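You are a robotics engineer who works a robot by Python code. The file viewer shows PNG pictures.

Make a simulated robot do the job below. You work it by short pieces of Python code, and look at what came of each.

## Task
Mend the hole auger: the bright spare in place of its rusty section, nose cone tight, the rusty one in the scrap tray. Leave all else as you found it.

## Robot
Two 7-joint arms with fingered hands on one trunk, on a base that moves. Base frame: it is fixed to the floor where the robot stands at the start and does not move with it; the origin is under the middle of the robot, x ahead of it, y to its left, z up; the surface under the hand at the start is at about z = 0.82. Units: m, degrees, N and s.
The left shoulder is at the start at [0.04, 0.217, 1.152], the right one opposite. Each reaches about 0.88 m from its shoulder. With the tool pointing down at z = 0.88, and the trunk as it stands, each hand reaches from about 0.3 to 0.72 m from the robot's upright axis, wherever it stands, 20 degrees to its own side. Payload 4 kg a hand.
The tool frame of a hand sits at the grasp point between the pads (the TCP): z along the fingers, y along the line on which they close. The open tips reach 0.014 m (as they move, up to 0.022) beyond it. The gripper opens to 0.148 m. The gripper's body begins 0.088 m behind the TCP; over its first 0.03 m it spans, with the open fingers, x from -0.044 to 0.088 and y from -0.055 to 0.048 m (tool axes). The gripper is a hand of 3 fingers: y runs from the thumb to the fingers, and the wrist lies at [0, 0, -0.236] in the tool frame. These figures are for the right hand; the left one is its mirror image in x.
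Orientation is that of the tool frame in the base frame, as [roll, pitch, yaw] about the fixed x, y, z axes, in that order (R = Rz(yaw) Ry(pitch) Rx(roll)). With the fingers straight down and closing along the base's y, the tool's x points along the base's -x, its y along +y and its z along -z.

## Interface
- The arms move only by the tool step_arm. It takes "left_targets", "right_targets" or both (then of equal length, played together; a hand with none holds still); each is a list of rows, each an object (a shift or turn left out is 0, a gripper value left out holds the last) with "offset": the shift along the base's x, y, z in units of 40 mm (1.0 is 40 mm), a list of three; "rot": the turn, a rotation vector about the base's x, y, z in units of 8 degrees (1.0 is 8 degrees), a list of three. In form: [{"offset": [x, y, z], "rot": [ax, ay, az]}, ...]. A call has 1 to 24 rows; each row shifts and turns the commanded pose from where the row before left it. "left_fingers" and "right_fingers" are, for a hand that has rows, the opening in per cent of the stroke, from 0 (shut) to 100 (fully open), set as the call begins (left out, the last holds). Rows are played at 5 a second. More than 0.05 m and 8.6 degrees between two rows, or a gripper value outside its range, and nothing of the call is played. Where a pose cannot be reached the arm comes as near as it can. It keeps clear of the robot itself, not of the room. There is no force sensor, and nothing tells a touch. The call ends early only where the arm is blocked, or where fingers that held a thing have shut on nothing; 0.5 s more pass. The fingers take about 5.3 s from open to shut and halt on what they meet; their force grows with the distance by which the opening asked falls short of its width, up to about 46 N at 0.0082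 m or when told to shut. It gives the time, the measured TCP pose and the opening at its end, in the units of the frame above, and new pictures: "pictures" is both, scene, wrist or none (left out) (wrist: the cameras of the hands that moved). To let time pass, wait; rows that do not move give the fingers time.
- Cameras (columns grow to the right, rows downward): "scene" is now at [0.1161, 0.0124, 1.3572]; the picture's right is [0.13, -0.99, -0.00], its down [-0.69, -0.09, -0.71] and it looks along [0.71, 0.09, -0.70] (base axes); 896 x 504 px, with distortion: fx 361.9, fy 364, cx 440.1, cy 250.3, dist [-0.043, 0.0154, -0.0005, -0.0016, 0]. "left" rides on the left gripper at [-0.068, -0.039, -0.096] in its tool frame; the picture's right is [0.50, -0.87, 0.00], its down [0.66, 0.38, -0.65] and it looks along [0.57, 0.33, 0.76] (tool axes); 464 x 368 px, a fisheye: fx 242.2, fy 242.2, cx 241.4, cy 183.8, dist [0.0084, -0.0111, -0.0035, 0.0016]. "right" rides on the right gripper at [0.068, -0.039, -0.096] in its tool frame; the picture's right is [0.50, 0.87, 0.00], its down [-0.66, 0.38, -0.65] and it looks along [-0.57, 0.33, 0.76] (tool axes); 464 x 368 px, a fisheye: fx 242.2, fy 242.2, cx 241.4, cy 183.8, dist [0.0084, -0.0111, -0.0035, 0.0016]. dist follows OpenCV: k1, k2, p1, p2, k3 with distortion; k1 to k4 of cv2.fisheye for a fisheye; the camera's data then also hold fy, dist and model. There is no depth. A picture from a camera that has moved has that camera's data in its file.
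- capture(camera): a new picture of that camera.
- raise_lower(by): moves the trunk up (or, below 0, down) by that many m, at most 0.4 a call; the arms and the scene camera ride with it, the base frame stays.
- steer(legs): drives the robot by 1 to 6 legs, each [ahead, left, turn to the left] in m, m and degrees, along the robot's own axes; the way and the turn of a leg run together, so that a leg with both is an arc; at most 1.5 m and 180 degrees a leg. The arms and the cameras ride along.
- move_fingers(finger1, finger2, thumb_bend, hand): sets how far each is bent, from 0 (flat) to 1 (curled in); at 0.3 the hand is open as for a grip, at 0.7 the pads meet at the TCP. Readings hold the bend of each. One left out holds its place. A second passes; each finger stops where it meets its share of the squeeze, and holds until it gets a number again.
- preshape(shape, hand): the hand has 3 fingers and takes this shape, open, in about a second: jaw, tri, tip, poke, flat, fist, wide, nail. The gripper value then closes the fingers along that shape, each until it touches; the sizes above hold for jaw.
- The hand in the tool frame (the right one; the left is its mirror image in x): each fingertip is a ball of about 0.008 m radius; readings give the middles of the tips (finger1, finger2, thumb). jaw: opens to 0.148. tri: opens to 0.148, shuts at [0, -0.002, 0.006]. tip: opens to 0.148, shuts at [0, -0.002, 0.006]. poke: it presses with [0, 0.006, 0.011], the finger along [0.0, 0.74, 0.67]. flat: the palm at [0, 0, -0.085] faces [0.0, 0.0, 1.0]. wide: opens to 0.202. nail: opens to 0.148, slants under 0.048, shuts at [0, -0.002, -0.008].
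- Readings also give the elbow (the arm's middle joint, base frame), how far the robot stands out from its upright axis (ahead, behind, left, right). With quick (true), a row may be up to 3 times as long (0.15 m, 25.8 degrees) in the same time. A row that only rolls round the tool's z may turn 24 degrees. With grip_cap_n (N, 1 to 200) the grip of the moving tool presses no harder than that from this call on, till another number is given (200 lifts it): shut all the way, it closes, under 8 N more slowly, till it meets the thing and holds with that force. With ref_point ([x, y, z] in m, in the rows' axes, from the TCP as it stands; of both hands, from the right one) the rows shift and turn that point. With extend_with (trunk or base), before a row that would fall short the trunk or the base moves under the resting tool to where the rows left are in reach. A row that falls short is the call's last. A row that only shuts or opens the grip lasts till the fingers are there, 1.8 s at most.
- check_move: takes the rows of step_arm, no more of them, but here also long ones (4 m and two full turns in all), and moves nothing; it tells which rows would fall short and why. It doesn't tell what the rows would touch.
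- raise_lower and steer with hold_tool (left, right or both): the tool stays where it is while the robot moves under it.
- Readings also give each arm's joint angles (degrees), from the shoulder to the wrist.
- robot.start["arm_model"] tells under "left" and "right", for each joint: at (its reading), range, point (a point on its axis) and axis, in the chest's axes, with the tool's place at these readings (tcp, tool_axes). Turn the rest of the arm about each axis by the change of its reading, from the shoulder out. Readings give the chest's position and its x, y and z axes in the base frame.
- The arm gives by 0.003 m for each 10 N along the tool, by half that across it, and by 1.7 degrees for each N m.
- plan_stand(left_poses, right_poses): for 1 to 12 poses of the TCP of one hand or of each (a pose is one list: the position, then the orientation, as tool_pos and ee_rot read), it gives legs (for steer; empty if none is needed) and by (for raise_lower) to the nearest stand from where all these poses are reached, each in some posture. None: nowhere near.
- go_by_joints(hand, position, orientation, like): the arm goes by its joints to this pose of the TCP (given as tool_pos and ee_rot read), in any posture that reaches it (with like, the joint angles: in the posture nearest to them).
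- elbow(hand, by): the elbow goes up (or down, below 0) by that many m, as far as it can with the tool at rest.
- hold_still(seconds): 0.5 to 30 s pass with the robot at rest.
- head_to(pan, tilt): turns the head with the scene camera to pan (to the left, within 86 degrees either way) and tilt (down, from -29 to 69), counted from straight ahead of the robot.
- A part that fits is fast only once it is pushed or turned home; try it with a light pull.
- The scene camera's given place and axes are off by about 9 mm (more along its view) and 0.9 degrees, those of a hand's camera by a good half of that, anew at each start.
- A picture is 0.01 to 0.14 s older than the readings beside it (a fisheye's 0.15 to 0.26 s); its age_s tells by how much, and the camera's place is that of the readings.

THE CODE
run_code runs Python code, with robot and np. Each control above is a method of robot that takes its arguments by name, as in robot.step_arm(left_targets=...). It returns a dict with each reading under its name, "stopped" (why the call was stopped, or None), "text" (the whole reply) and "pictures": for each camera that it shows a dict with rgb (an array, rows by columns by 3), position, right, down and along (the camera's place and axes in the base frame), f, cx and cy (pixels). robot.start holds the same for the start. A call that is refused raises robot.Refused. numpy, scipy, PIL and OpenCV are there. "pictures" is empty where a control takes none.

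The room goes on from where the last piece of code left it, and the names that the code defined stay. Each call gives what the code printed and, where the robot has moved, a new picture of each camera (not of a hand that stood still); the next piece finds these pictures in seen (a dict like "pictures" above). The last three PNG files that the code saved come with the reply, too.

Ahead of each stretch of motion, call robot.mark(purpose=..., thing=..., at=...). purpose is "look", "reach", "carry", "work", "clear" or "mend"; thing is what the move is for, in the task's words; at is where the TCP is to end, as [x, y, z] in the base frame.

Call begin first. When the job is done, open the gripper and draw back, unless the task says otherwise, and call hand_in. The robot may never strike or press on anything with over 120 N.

Request:
begin()

```text
The code runs in /workdir/runs/start0.
t: 0.0
left_tool_pos: [0.399, 0.2131, 1.1154]
left_ee_rot: [-179.9, -0.1, -179.8]
left_width: 0.1479
left_shape: jaw
left_bend: [0.3, 0.3, 0.3]
left_fingertips: [[-0.0705, 0.0416, 0.0058], [0.0711, 0.0393, 0.0057], [-0.0011, -0.0818, 0.006]]
left_joint angles: [115.1, 46.1, -83.7, 114.1, -111.5, 131.4, -65.4]
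left_elbow: [0.2894, 0.4567, 1.2703]
right_tool_pos: [0.4261, -0.1506, 1.109]
right_ee_rot: [-180.0, -0.1, -179.9]
right_width: 0.1481
right_shape: jaw
right_bend: [0.3, 0.3, 0.3]
right_fingertips: [[0.0709, 0.0403, 0.0057], [-0.0714, 0.0409, 0.0063], [-0.0005, -0.0827, 0.0053]]
right_joint angles: [114.7, 35.8, -86.7, 107.8, -108.9, 124.7, 121.3]
right_elbow: [0.3228, -0.4056, 1.2853]
trunk travel left (down, up): [-0.323, 0.183]
robot x, y, heading: [0.0032, -0.0014, -0.0]
stands out: [0.509, 0.276, 0.526, 0.469]
chest position: [0.0042, -0.0002, 1.1514]
chest axes: [[1.0, 0.0, -0.0043], [0.0, 1.0, -0.0003], [0.0043, 0.0003, 1.0]]
head pan, tilt: [7.6, 44.2]
at 0 s; pictures: scene, right, left
```

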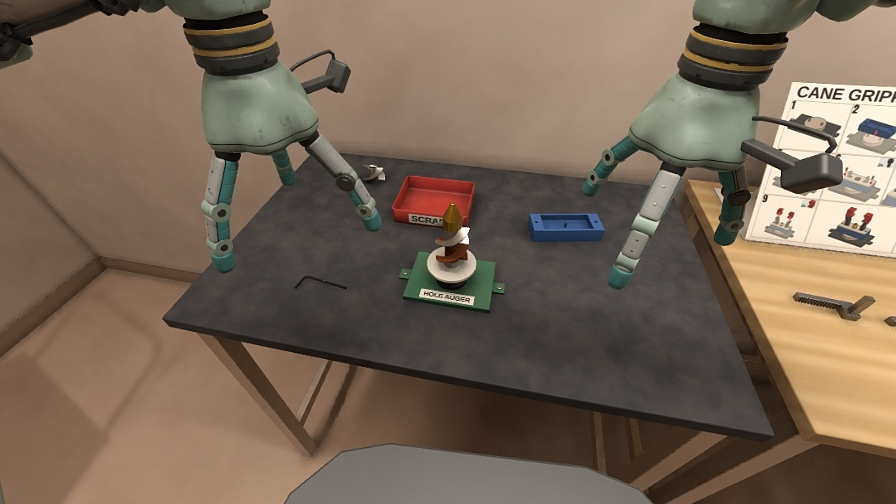

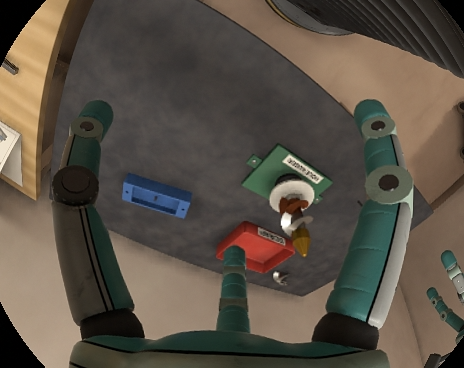

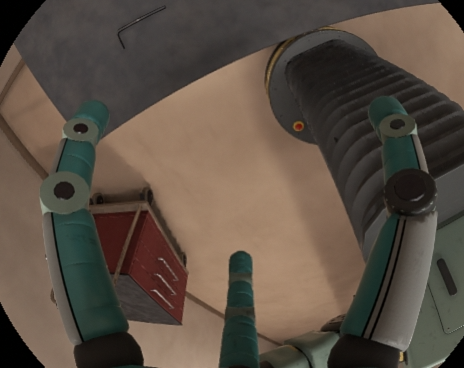

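```python
import cv2, json
from PIL import Image
print(robot.start.keys())
P=robot.start['pictures']
for k,v in P.items():
    print(k,{a:(b if a!='rgb' else b.shape) for a,b in v.items()})
def crop(pic,box,scale,name):
    im=Image.fromarray(pic['rgb']).crop(box)
    im=im.resize((int(im.width*scale),int(im.height*scale)),Image.LANCZOS); im.save(name)
crop(P['scene'],(380,170,520,320),7,'a.png')
crop(P['scene'],(330,140,420,210),10,'b.png')
crop(P['right'],(220,130,350,300),6,'c.png')
print(robot.start['arm_model'])
```

```text
dict_keys(['stopped', 'text', 't', 'left_tool_pos', 'left_ee_rot', 'left_width', 'left_shape', 'left_bend', 'left_fingertips', 'left_joint angles', 'left_elbow', 'right_tool_pos', 'right_ee_rot', 'right_width', 'right_shape', 'right_bend', 'right_fingertips', 'right_joint angles', 'right_elbow', 'trunk travel left (down, up)', 'robot x, y, heading', 'stands out', 'chest position', 'chest axes', 'head pan, tilt', 'pictures', 'arm_model'])
scene {'position': array([0.1161, 0.0124, 1.3572]), 'right': array([ 1.316e-01, -9.913e-01, -3.000e-04]), 'down': array([-0.6939, -0.0919, -0.7142]), 'along': array([ 0.7079,  0.0941, -0.7   ]), 'f': 361.9, 'cx': 440.1, 'cy': 250.3, 'fy': 364.0, 'dist': array([-0.043 ,  0.0154, -0.0005, -0.0016,  0.    ]), 'model': 'radial', 'age_s': 0.043, 'rgb': (504, 896, 3)}
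right {'position': array([ 0.3582, -0.1877,  1.2048]), 'right': array([-0.5001,  0.8659,  0.0026]), 'down': array([0.657 , 0.3775, 0.6526]), 'along': array([ 0.5642,  0.328 , -0.7578]), 'f': 242.2, 'cx': 241.4, 'cy': 183.8, 'fy': 242.2, 'dist': array([ 0.0084, -0.0111, -0.0035,  0.0016]), 'model': 'fisheye', 'age_s': 0.214, 'rgb': (368, 464, 3)}
left {'position': array([0.4672, 0.1768, 1.2111]), 'right': array([-0.4966, -0.868 ,  0.0017]), 'down': array([-0.6564,  0.3768,  0.6535]), 'along': array([-0.5679,  0.3234, -0.7569]), 'f': 242.2, 'cx': 241.4, 'cy': 183.8, 'fy': 242.2, 'dist': array([ 0.0084, -0.0111, -0.0035,  0.0016]), 'model': 'fisheye', 'age_s': 0.204, 'rgb': (368, 464, 3)}
{'left': {'at': [115.13, 46.07, -83.73, 114.05, -111.47, 131.39, -65.44], 'range': [[-66.0, 170.0], [-23.0, 147.0], [-147.0, 147.0], [2.0, 144.0], [-164.0, 164.0], [-164.0, 164.0], [-172.0, 172.0]], 'point': [[0.0351, 0.1461, 0.001], [0.0351, 0.2162, 0.001], [0.1038, 0.2951, 0.0336], [0.2821, 0.4585, 0.1219], [0.3326, 0.3877, 0.1571], [0.3879, 0.2133, 0.2041], [0.3883, 0.2132, 0.1491]], 'axis': [[0.0, -1.0, -0.0003], [-0.4286, -0.0003, 0.9035], [-0.6269, -0.7201, -0.2976], [0.4971, -0.0755, -0.8644], [-0.2924, 0.9234, -0.2488], [0.3545, 0.7891, 0.5016], [-0.0069, 0.0013, 1.0]], 'slides': [False, False, False, False, False, False, False], 'tcp': [0.3895, 0.213, -0.0315], 'tool_axes': [[-1.0, -0.0024, -0.0069], [-0.0024, 1.0, -0.0013], [0.0069, -0.0013, -1.0]]}, 'right': {'at': [114.73, 35.76, -86.67, 107.85, -108.93, 124.74, 121.25], 'range': [[-66.0, 170.0], [-23.0, 147.0], [-147.0, 147.0], [2.0, 144.0], [-164.0, 164.0], [-164.0, 164.0], [-172.0, 172.0]], 'point': [[0.0351, -0.1468, 0.0009], [0.0351, -0.2169, 0.0009], [0.1157, -0.2809, 0.0384], [0.3189, -0.406, 0.135], [0.3673, -0.3308, 0.1635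], [0.4154, -0.1513, 0.1975], [0.4157, -0.1513, 0.1425]], 'axis': [[0.0, -1.0, -0.0003], [0.4222, 0.0003, -0.9065], [0.7356, -0.5845, 0.3424], [-0.4523, -0.0474, 0.8906], [0.2546, 0.9502, 0.1798], [-0.4458, 0.7409, -0.5023], [0.0066, 0.0011, -1.0]], 'slides': [False, False, False, False, False, False, False], 'tcp': [0.4169, -0.1511, -0.0382], 'tool_axes': [[-1.0, 0.0002, -0.0066], [0.0002, 1.0, 0.0011], [0.0066, 0.0011, -1.0]]}}
at 0 s; pictures: a.png, b.png, c.png
```

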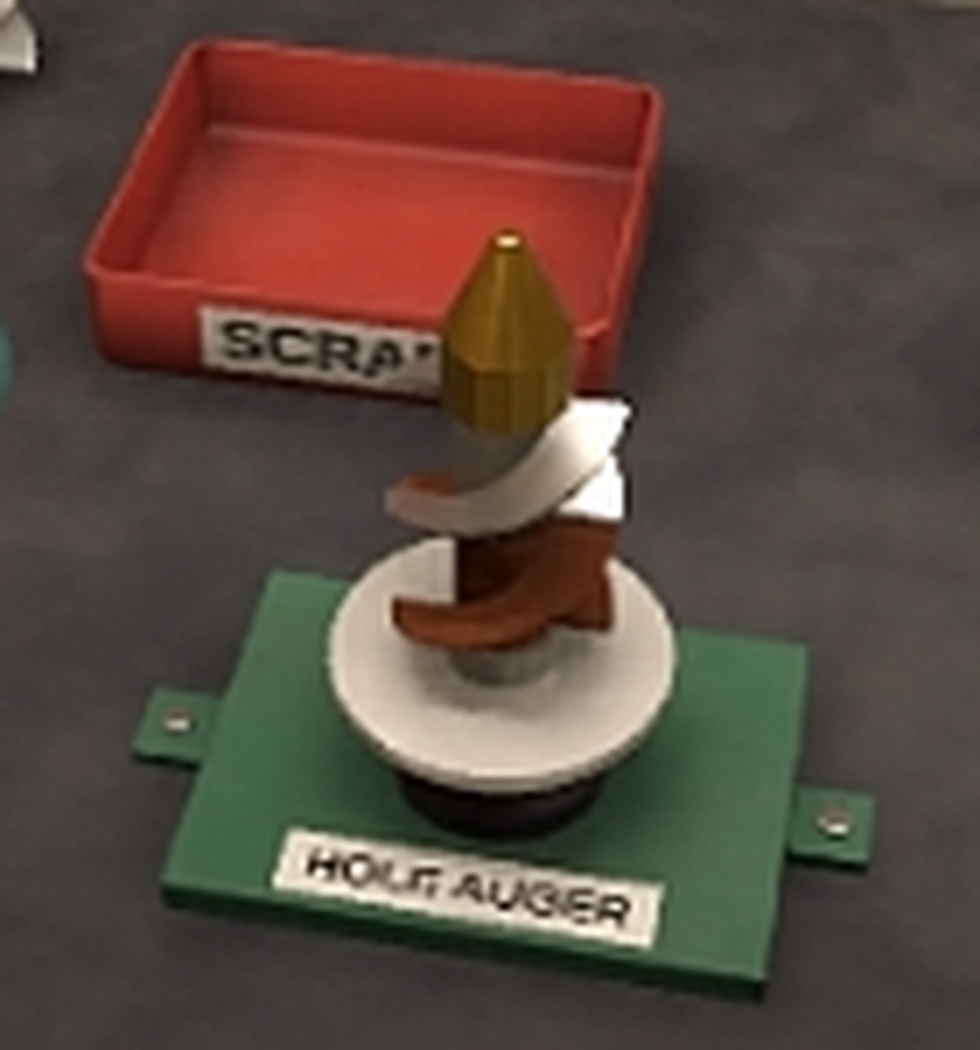

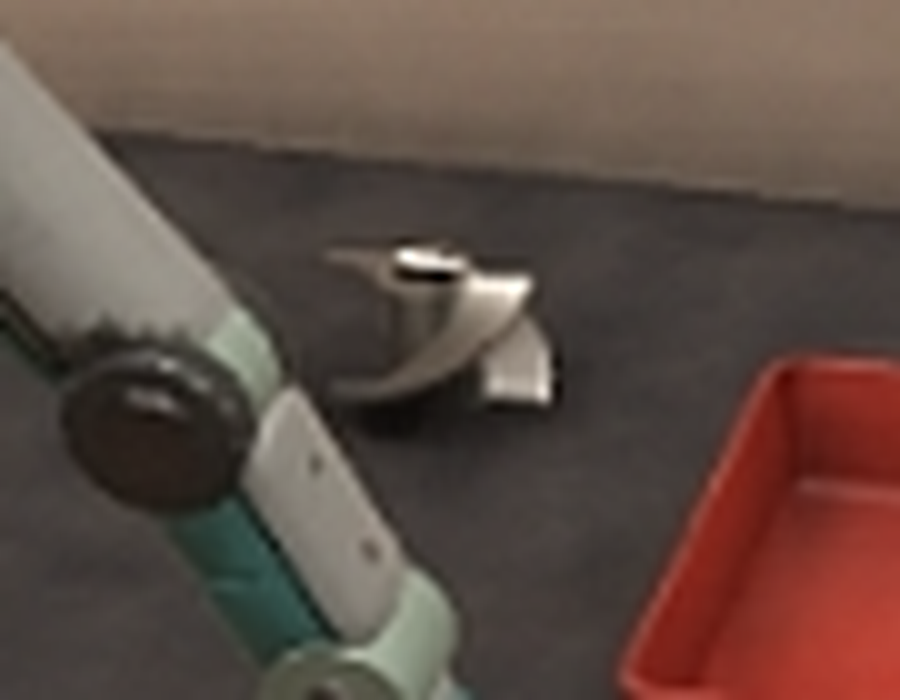

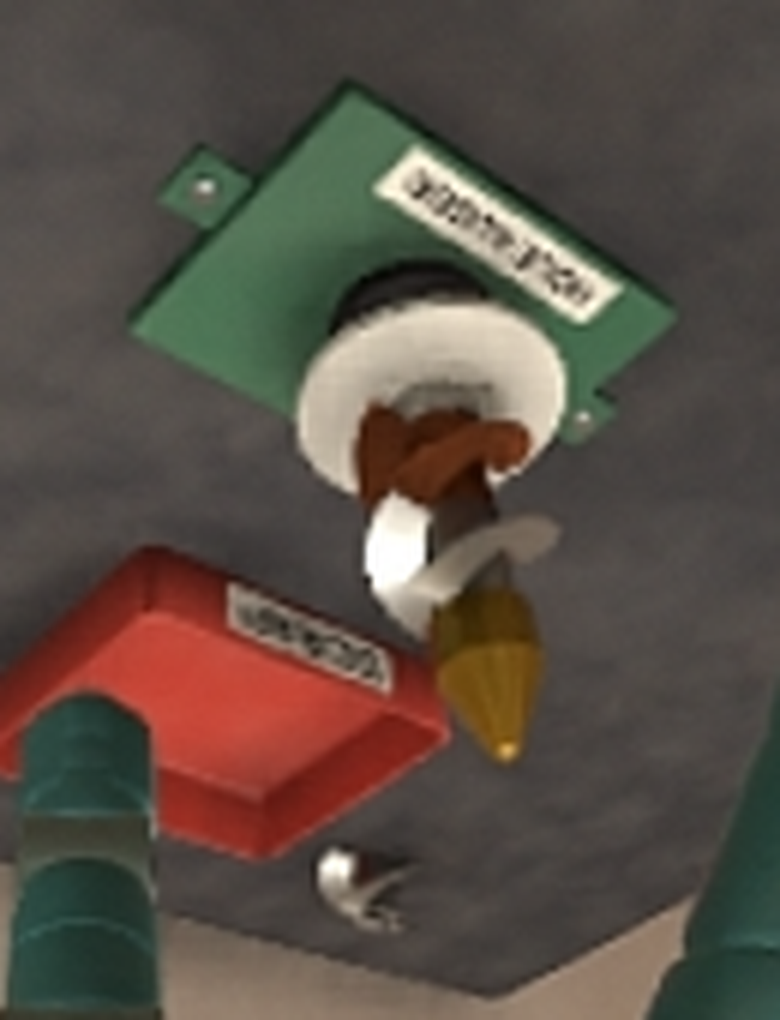

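```python
from scipy.spatial.transform import Rotation as Rot
from scipy.optimize import least_squares
def K_(p): return np.array([[p['f'],0,p['cx']],[0,p['fy'],p['cy']],[0,0,1.]])
def Rc(p): 
    M=np.stack([p['right'],p['down'],p['along']],1); U,_,Vt=np.linalg.svd(M); return U@Vt
def ray(p,uv):
    uv=np.array(uv,float).reshape(-1,1,2)
    if p['model']=='fisheye': n=cv2.fisheye.undistortPoints(uv,K_(p),np.array(p['dist'],float))
    else: n=cv2.undistortPoints(uv,K_(p),np.array(p['dist'],float))
    n=n.reshape(-1,2); d=np.c_[n,np.ones(len(n))]@Rc(p).T
    d/=np.linalg.norm(d,axis=1)[:,None]
    return d[0] if len(d)==1 else d
def proj(p,X):
    X=np.array(X,float).reshape(-1,3); c=(X-p['position'])@Rc(p)
    if p['model']=='fisheye':
        r=np.hypot(c[:,0],c[:,1]); th=np.arctan2(r,c[:,2]); k=p['dist']
        td=th*(1+k[0]*th**2+k[1]*th**4+k[2]*th**6+k[3]*th**8); s=td/np.maximum(r,1e-9)
        uv=np.c_[p['f']*c[:,0]*s+p['cx'],p['fy']*c[:,1]*s+p['cy']]
    else:
        uv=cv2.projectPoints(c,np.zeros(3),np.zeros(3),K_(p),np.array(p['dist'],float))[0].reshape(-1,2)
    return uv[0] if len(uv)==1 else uv
def onz(p,uv,z):
    d=ray(p,uv); return p['position']+d*(z-p['position'][2])/d[2]
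def tri(obs):
    A=np.zeros((3,3));b=np.zeros(3)
    for p,uv in obs:
        d=ray(p,uv);M=np.eye(3)-np.outer(d,d);A+=M;b+=M@p['position']
    X=np.linalg.solve(A,b)
    return X,[np.round(proj(p,X)-uv,1) for p,uv in obs]
np.set_printoptions(precision=4,suppress=True,linewidth=150)
def c2p(box,s,x,y): return (box[0]+x/s-0.5,box[1]+y/s-0.5)
A=lambda x,y:c2p((380,170),7,x,y); B=lambda x,y:c2p((330,140),10,x,y); C=lambda x,y:c2p((220,130),6,x,y)
S0,R0,L0=P['scene'],P['right'],P['left']
for n,a,c in [('tip',A(508,241),C(508,750)),('screwR',A(834,821),C(205,187)),('screwL',A(176,719),C(583,419)),('cornerFR',A(766,978),C(350,87)),('cornerFL',A(163,887),C(675,318)),('cornerBR',A(808,648),C(131,328)),('trayBL',A(197,45),C(260,856)),('trayFL',A(88,268),C(447,735)),('spare',B(428,265),C(372,915))]:
    print(n,*tri([(S0,a),(R0,c)]))
for n,uv in [('tFL',(164,319)),('tFR',(773,435)),('hex',(347,288)),('hex2',(301,276))]:
    print(n,onz(S0,uv,.82))
print(tri([(S0,(347,288)),(L0,(165,7))]))
ims=[robot.capture(camera='scene') for i in range(8)]
print(ims[0].keys())
```

```text
tip [0.582  0.055  1.0049] [array([-0., -1.]), array([ 0.2, -1. ])]
screwR [ 0.5698 -0.0378  0.8323] [array([-0.7, -2.2]), array([ 0.1, -2.3])]
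screwL [0.5941 0.1487 0.8201] [array([-0.4, -2.2]), array([ 0.2, -2. ])]
cornerFR [ 0.5153 -0.0208  0.8335] [array([-1. , -2.7]), array([-0. , -2.8])]
cornerFL [0.5342 0.1405 0.8232] [array([-0.8, -3.5]), array([ 0.3, -3.1])]
cornerBR [ 0.63   -0.0295  0.8353] [array([-0.4, -1.8]), array([ 0.1, -1.8])]
trayBL [0.8953 0.1997 0.8462] [array([ 0.1, -1.3]), array([ 0.3, -1. ])]
trayFL [0.7584 0.209  0.8486] [array([-0. , -1.6]), array([ 0.3, -1.3])]
spare [0.939  0.3059 0.8394] [array([ 0. , -0.9]), array([ 0.2, -0.6])]
tFL [0.4189 0.5553 0.82  ]
tFR [ 0.3503 -0.4367  0.82  ]
hex [0.5338 0.2484 0.82  ]
hex2 [0.5511 0.349  0.82  ]
(array([0.5429, 0.2634, 0.8062]), [array([-4.6,  0.2]), array([ 3.5, -4.3])])
dict_keys(['stopped', 'text', 'taken', 'pictures'])
at 0 s; pictures: none, as the robot has not moved
```

```python
def cap(cam,n=6):
    ps=[robot.capture(camera=cam)['pictures'][cam] for i in range(n)]
    p=dict(ps[-1]); p['rgb']=np.clip(np.mean([q['rgb'].astype(float) for q in ps],0)+.5,0,255).astype(np.uint8); return p
def crop(pic,box,scale,name,gamma=1.0,pts=None,lines=None):
    rgb=pic['rgb']
    if gamma!=1: rgb=(255*(rgb/255.)**gamma).astype(np.uint8)
    im=Image.fromarray(rgb).crop(box)
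    im=np.array(im.resize((int(im.width*scale),int(im.height*scale)),Image.BICUBIC))
    f=lambda uv:(int(round((uv[0]+.5-box[0])*scale)),int(round((uv[1]+.5-box[1])*scale)))
    if pts is not None:
        for uv in np.array(pts).reshape(-1,2): cv2.circle(im,f(uv),3,(255,0,255),-1)
    if lines is not None:
        for l in lines: cv2.polylines(im,[np.array([f(uv) for uv in l])],False,(0,255,255),1)
    Image.fromarray(im).save(name)
S0=cap('scene',10);R0=cap('right',10);L0=cap('left',10)
crop(S0,(0,0,896,504),2,'a.png',.75)
crop(S0,(415,195,490,295),11,'b.png',.75)
crop(R0,(260,165,325,265),11,'c.png',.75)
```

```text
at 0 s; pictures: a.png, b.png, c.png
```

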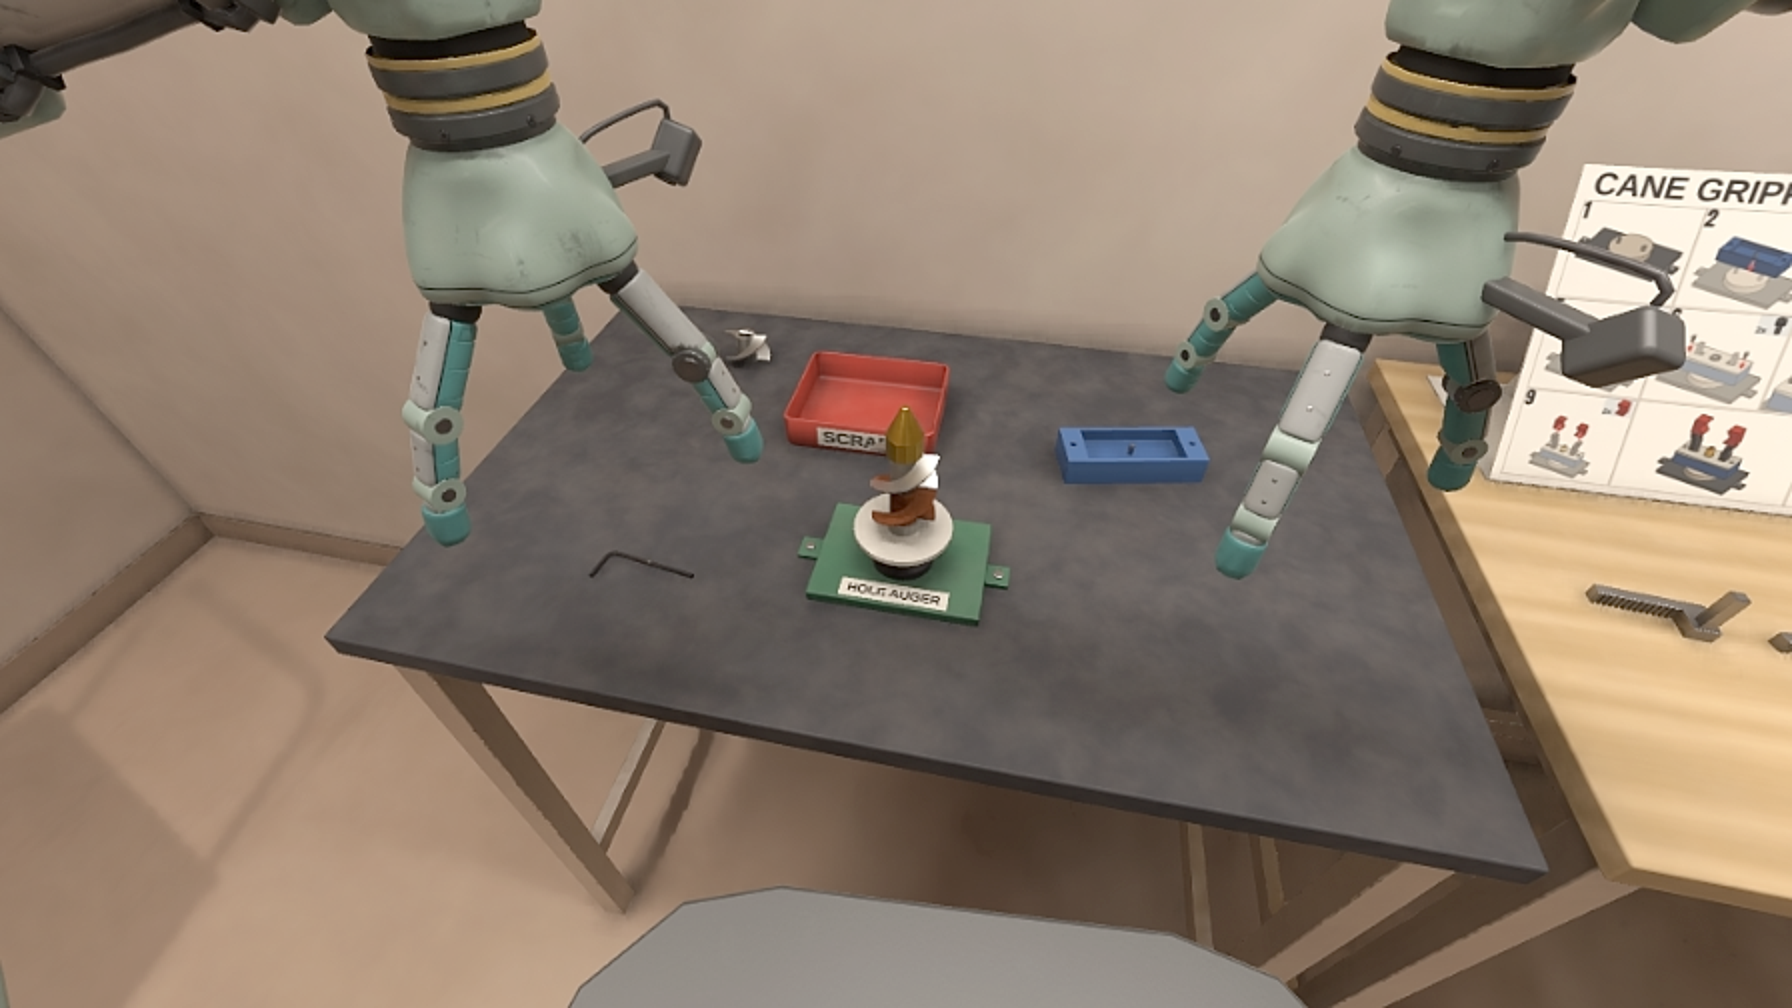

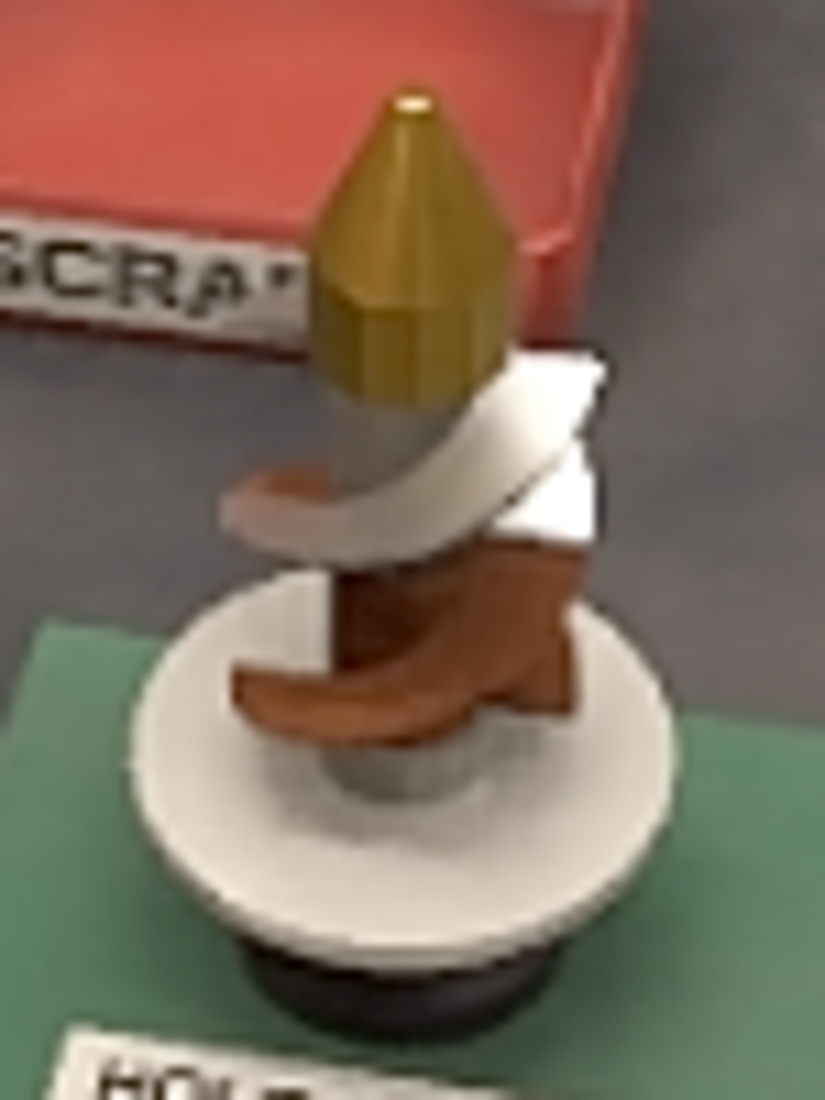

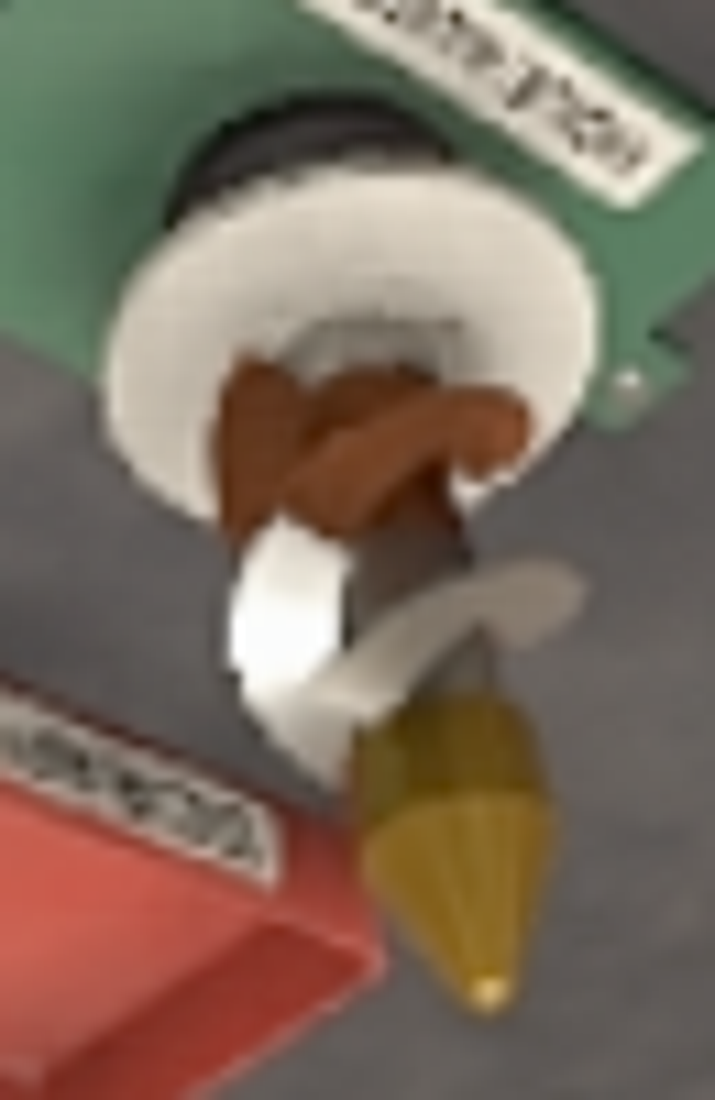

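```python
def circ(c,r,n=48):
    a=np.linspace(0,2*np.pi,n+1); return np.c_[c[0]+r*np.cos(a),c[1]+r*np.sin(a),np.full(n+1,c[2])]
crop(L0,(0,0,464,368),3,'a.png',.7,lines=[proj(L0,circ((0,0,.8),.13)),proj(L0,circ((0,0,.8),.16)),proj(L0,circ((0,0,.2),.276))])
crop(R0,(0,0,464,368),3,'b.png',.7,lines=[proj(R0,circ((0,0,.8),.13)),proj(R0,circ((0,0,.8),.16))])
ax=np.array([.582,.055])
crop(S0,(415,195,490,295),11,'c.png',.75,pts=proj(S0,[[*ax,z] for z in np.arange(.82,1.011,.02)]))
print(robot.plan_stand(left_poses=[[.94,.306,.85,180,0,180],[.94,.306,.92,180,0,180],[.582,.055,.92,180,0,180],[.582,.055,1.04,180,0,180],[.82,.11,.87,180,0,180]],right_poses=[[.582,.055,.97,180,0,180],[.582,.055,1.05,180,0,180],[.55,-.15,.84,180,0,180]]))
```

```text
{'stopped': None, 'text': 'legs: [[0.225, 0.15, 0.0], [0.0, 0.0, -30.0]]\nby: -0.2', 'legs': [[0.225, 0.15, 0.0], [0.0, 0.0, -30.0]], 'by': -0.2, 'pictures': {}}
at 0 s; pictures: scene, a.png, b.png, c.png
```

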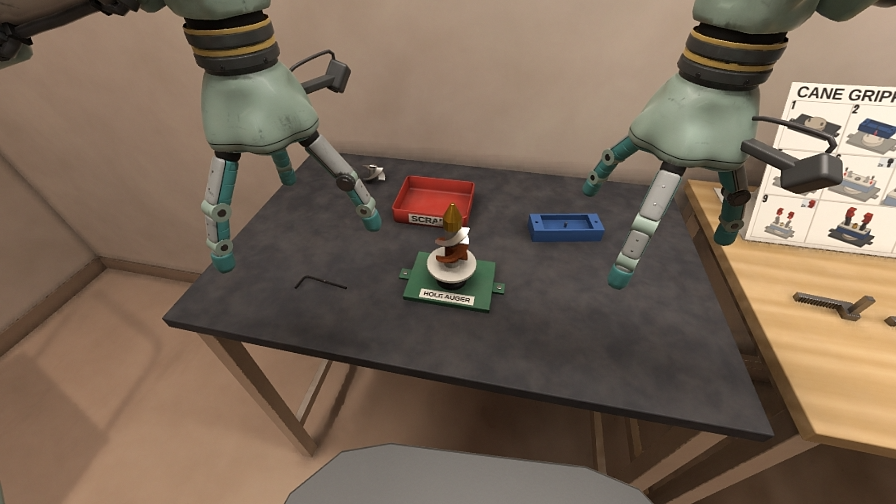

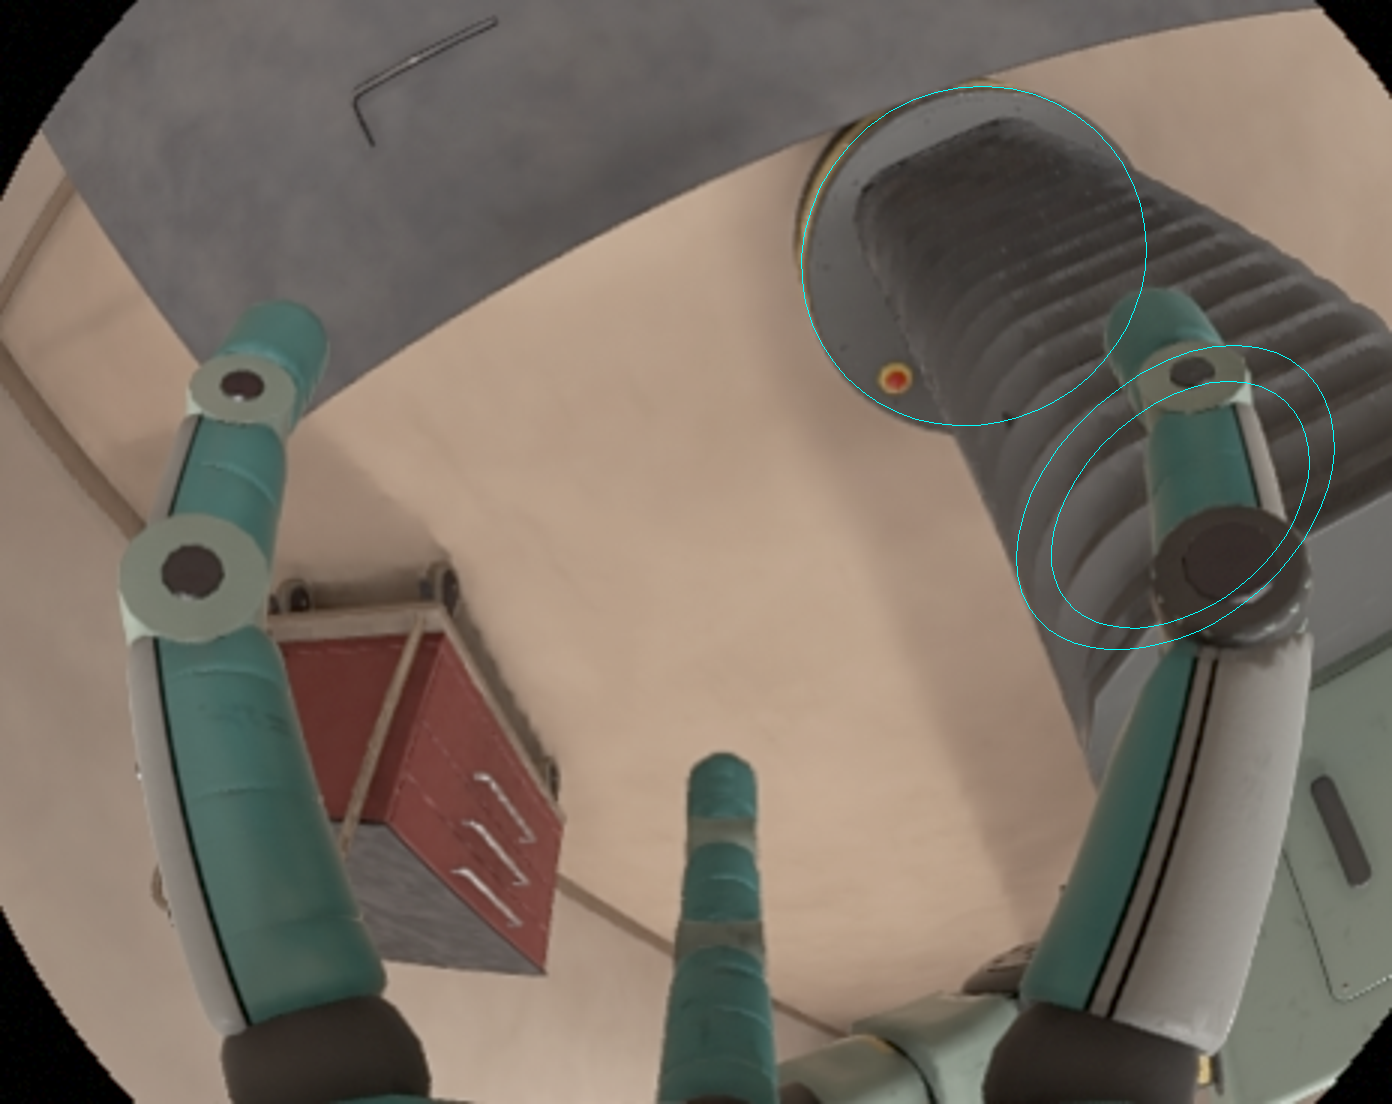

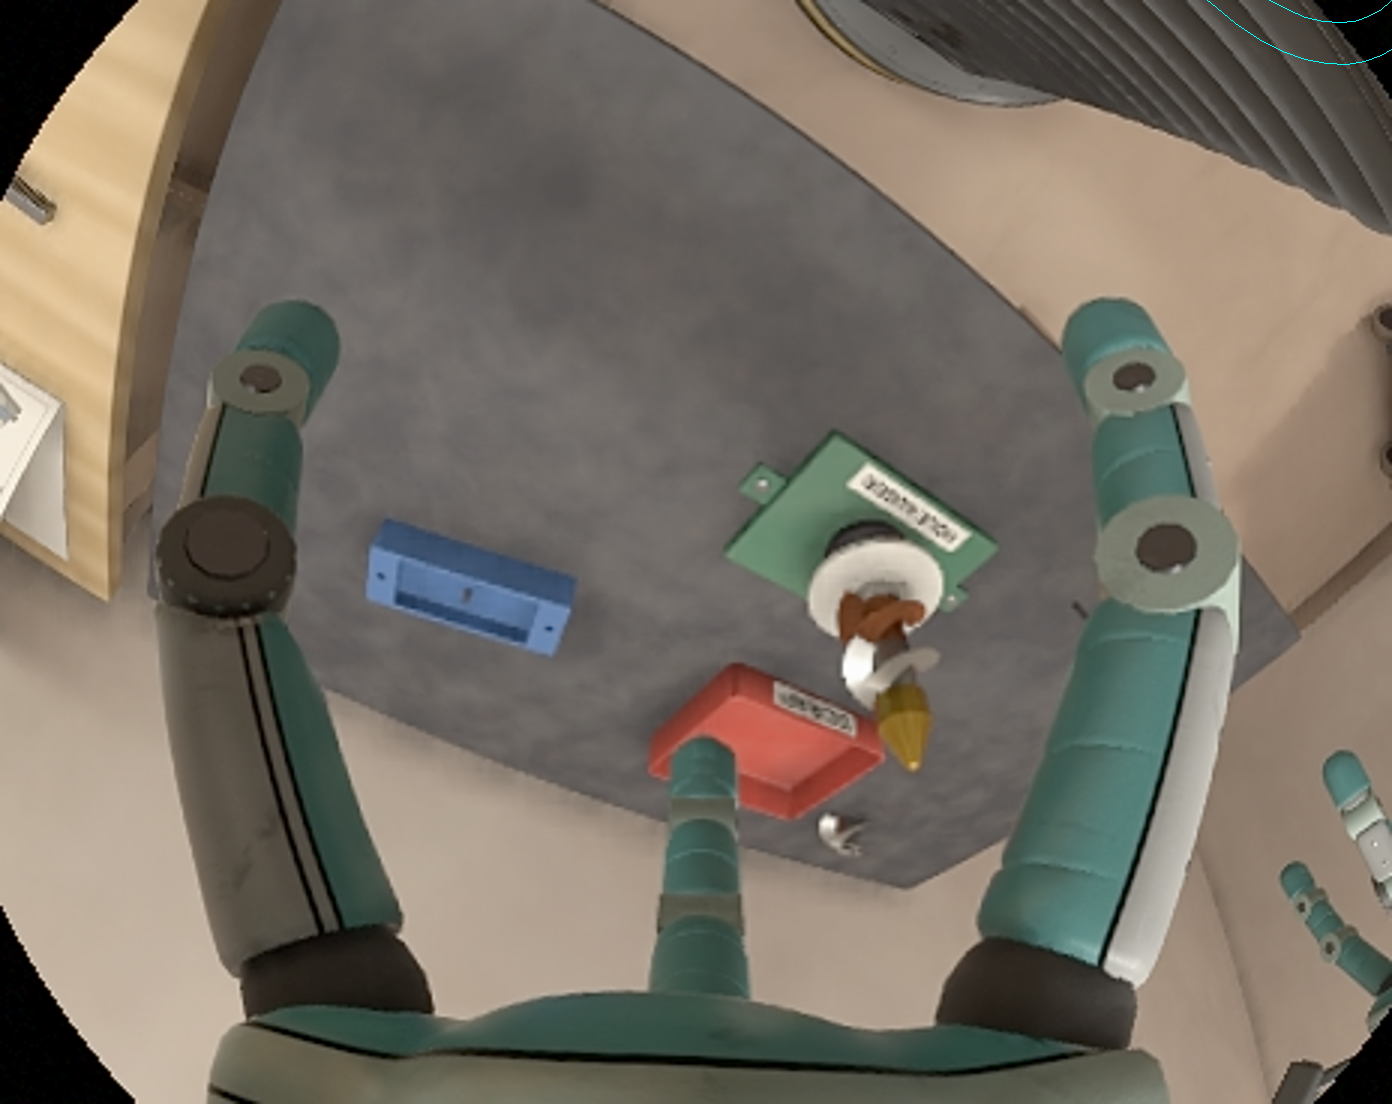

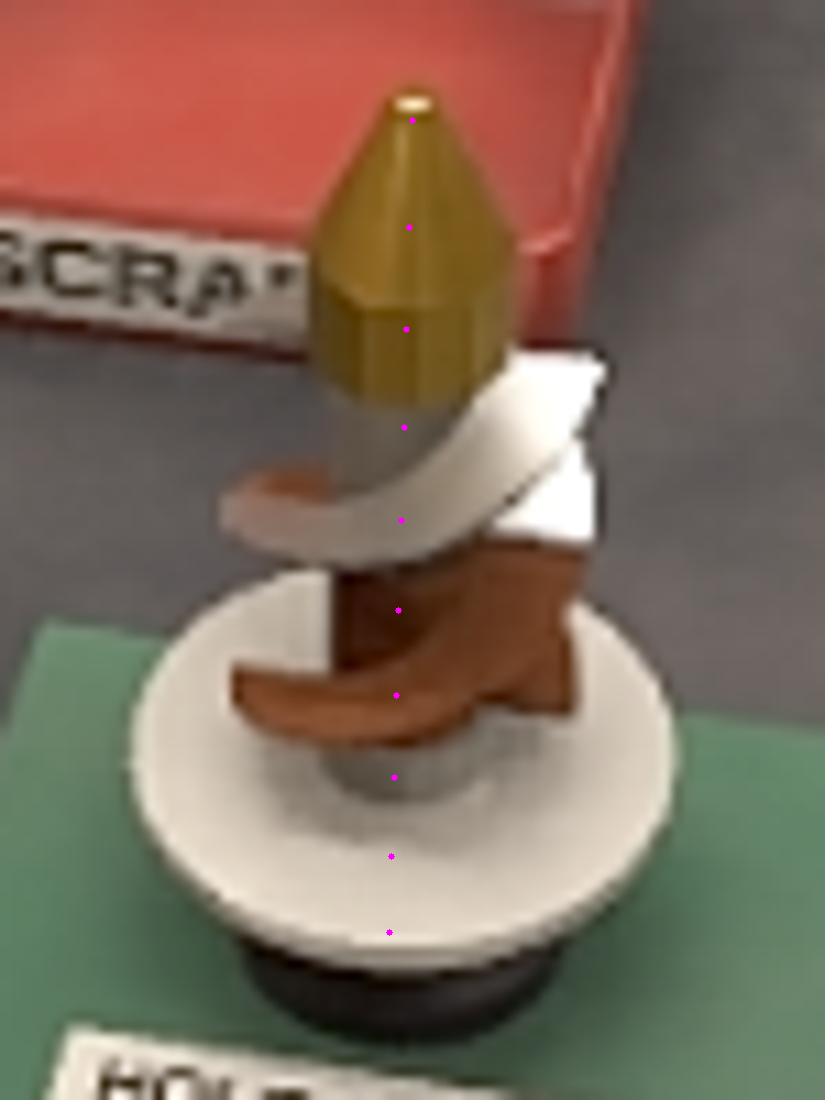

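```python
for z in (.2,.25,.3):
    print(z,[onz(L0,(u/3,v/3),z)[:2] for u,v in [(857,205),(880,170),(1000,120),(1040,122),(1140,170),(803,260),(975,88),(950,432)]])
for z in (.9,.95,1.0,1.05):
    print(z,'S',[onz(S0,uv,z)[:2] for uv in [(290,494),(342,452),(390,444),(585,467),(640,490)]])
    print(z,'L',[onz(L0,(u/3,v/3),z)[:2] for u,v in [(1092,700),(1150,635),(1305,540),(1390,497),(1312,680),(1390,632)]])
print('edge',[onz(L0,(u/3,v/3),.82)[:2] for u,v in [(310,410),(600,230),(820,135),(1100,55),(1310,10)]])
print('edgeR',[onz(R0,(u/3,v/3),.82)[:2] for u,v in [(600,5),(820,140),(1020,310),(1298,635),(908,888),(330,690)]])
print('back',[onz(S0,(u/2,v/2),.82)[:2] for u,v in [(690,306),(900,327),(1170,355),(1330,372)]])
```

```text
0.2 [array([0.1683, 0.1334]), array([0.2005, 0.082 ]), array([ 0.1983, -0.1067]), array([ 0.174 , -0.1626]), array([ 0.0493, -0.2947]), array([0.1292, 0.2387]), array([ 0.2544, -0.0914]), array([-0.2505,  0.1508])]
0.25 [array([0.1831, 0.1356]), array([0.2137, 0.0867]), array([ 0.2116, -0.0927]), array([ 0.1885, -0.1458]), array([ 0.07  , -0.2714]), array([0.146 , 0.2356]), array([ 0.265 , -0.0782]), array([-0.215 ,  0.1521])]
0.3 [array([0.1978, 0.1377]), array([0.2269, 0.0914]), array([ 0.2249, -0.0787]), array([ 0.203, -0.129]), array([ 0.0907, -0.248 ]), array([0.1627, 0.2326]), array([ 0.2755, -0.0649]), array([-0.1795,  0.1534])]
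0.9 S [array([0.1845, 0.1856]), array([0.233 , 0.1429]), array([0.2492, 0.0895]), array([ 0.2531, -0.1359]), array([ 0.237 , -0.1931])]
0.9 L [array([-0.043 ,  0.1363]), array([0.0103, 0.0814]), array([ 0.0359, -0.0566]), array([ 0.0337, -0.1462]), array([-0.1775, -0.0878]), array([-0.1675, -0.1868])]
0.95 S [array([0.177 , 0.1666]), array([0.2202, 0.1286]), array([0.2346, 0.0811]), array([ 0.2381, -0.1196]), array([ 0.2238, -0.1706])]
0.95 L [array([0.039 , 0.1428]), array([0.0837, 0.0968]), array([ 0.1052, -0.0191]), array([ 0.1033, -0.0943]), array([-0.0739, -0.0453]), array([-0.0655, -0.1284])]
1.0 S [array([0.1695, 0.1477]), array([0.2074, 0.1144]), array([0.2201, 0.0727]), array([ 0.2231, -0.1034]), array([ 0.2106, -0.1481])]
1.0 L [array([0.121 , 0.1493]), array([0.1572, 0.1121]), array([0.1745, 0.0184]), array([ 0.173 , -0.0424]), array([ 0.0297, -0.0028]), array([ 0.0365, -0.0699])]
1.05 S [array([0.162 , 0.1288]), array([0.1947, 0.1001]), array([0.2055, 0.0642]), array([ 0.2081, -0.0872]), array([ 0.1973, -0.1257])]
1.05 L [array([0.203 , 0.1558]), array([0.2306, 0.1274]), array([0.2439, 0.0559]), array([0.2427, 0.0095]), array([0.1333, 0.0398]), array([ 0.1385, -0.0115])]
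edge [array([0.424 , 0.5249]), array([0.4078, 0.2878]), array([0.3956, 0.1601]), array([ 0.3781, -0.0045]), array([ 0.3706, -0.1723])]
edgeR [array([ 0.3721, -0.2481]), array([ 0.3812, -0.117 ]), array([0.3966, 0.0358]), array([0.4481, 0.5498]), array([1.0487, 0.5047]), array([ 0.986, -0.262])]
back [array([1.0248, 0.4144]), array([1.0065, 0.1026]), array([ 0.9868, -0.2661]), array([ 0.9764, -0.4733])]
at 0 s; pictures: none, as the robot has not moved
```

```python
def Rt(r,h): return Rot.from_euler('xyz',r[h+'_ee_rot'],degrees=True).as_matrix()
def tips(r,h): return np.array(r[h+'_tool_pos'])+np.array(r[h+'_fingertips'])@Rt(r,h).T
r0=robot.start
crop(S0,(390,190,620,320),7,'a.png',.75)
crop(R0,(110,135,345,295),7,'b.png',.75)
crop(S0,(190,150,760,300),3,'c.png',.75,pts=proj(S0,np.r_[tips(r0,'left'),tips(r0,'right')]))
print(proj(R0,tips(r0,'right'))*3,proj(R0,tips(r0,'left'))*3,proj(L0,tips(r0,'left'))*3)
```

```text
[[1143.4682  311.5961]
 [ 715.5233  762.4203]
 [ 276.198   320.4299]] [[1314.1701  871.8265]
 [1508.1184  717.7625]
 [1362.979   766.8251]] [[ 302.1594  316.573 ]
 [ 738.6159  761.8583]
 [1164.6938  310.5027]]
at 0 s; pictures: a.png, b.png, c.png
```

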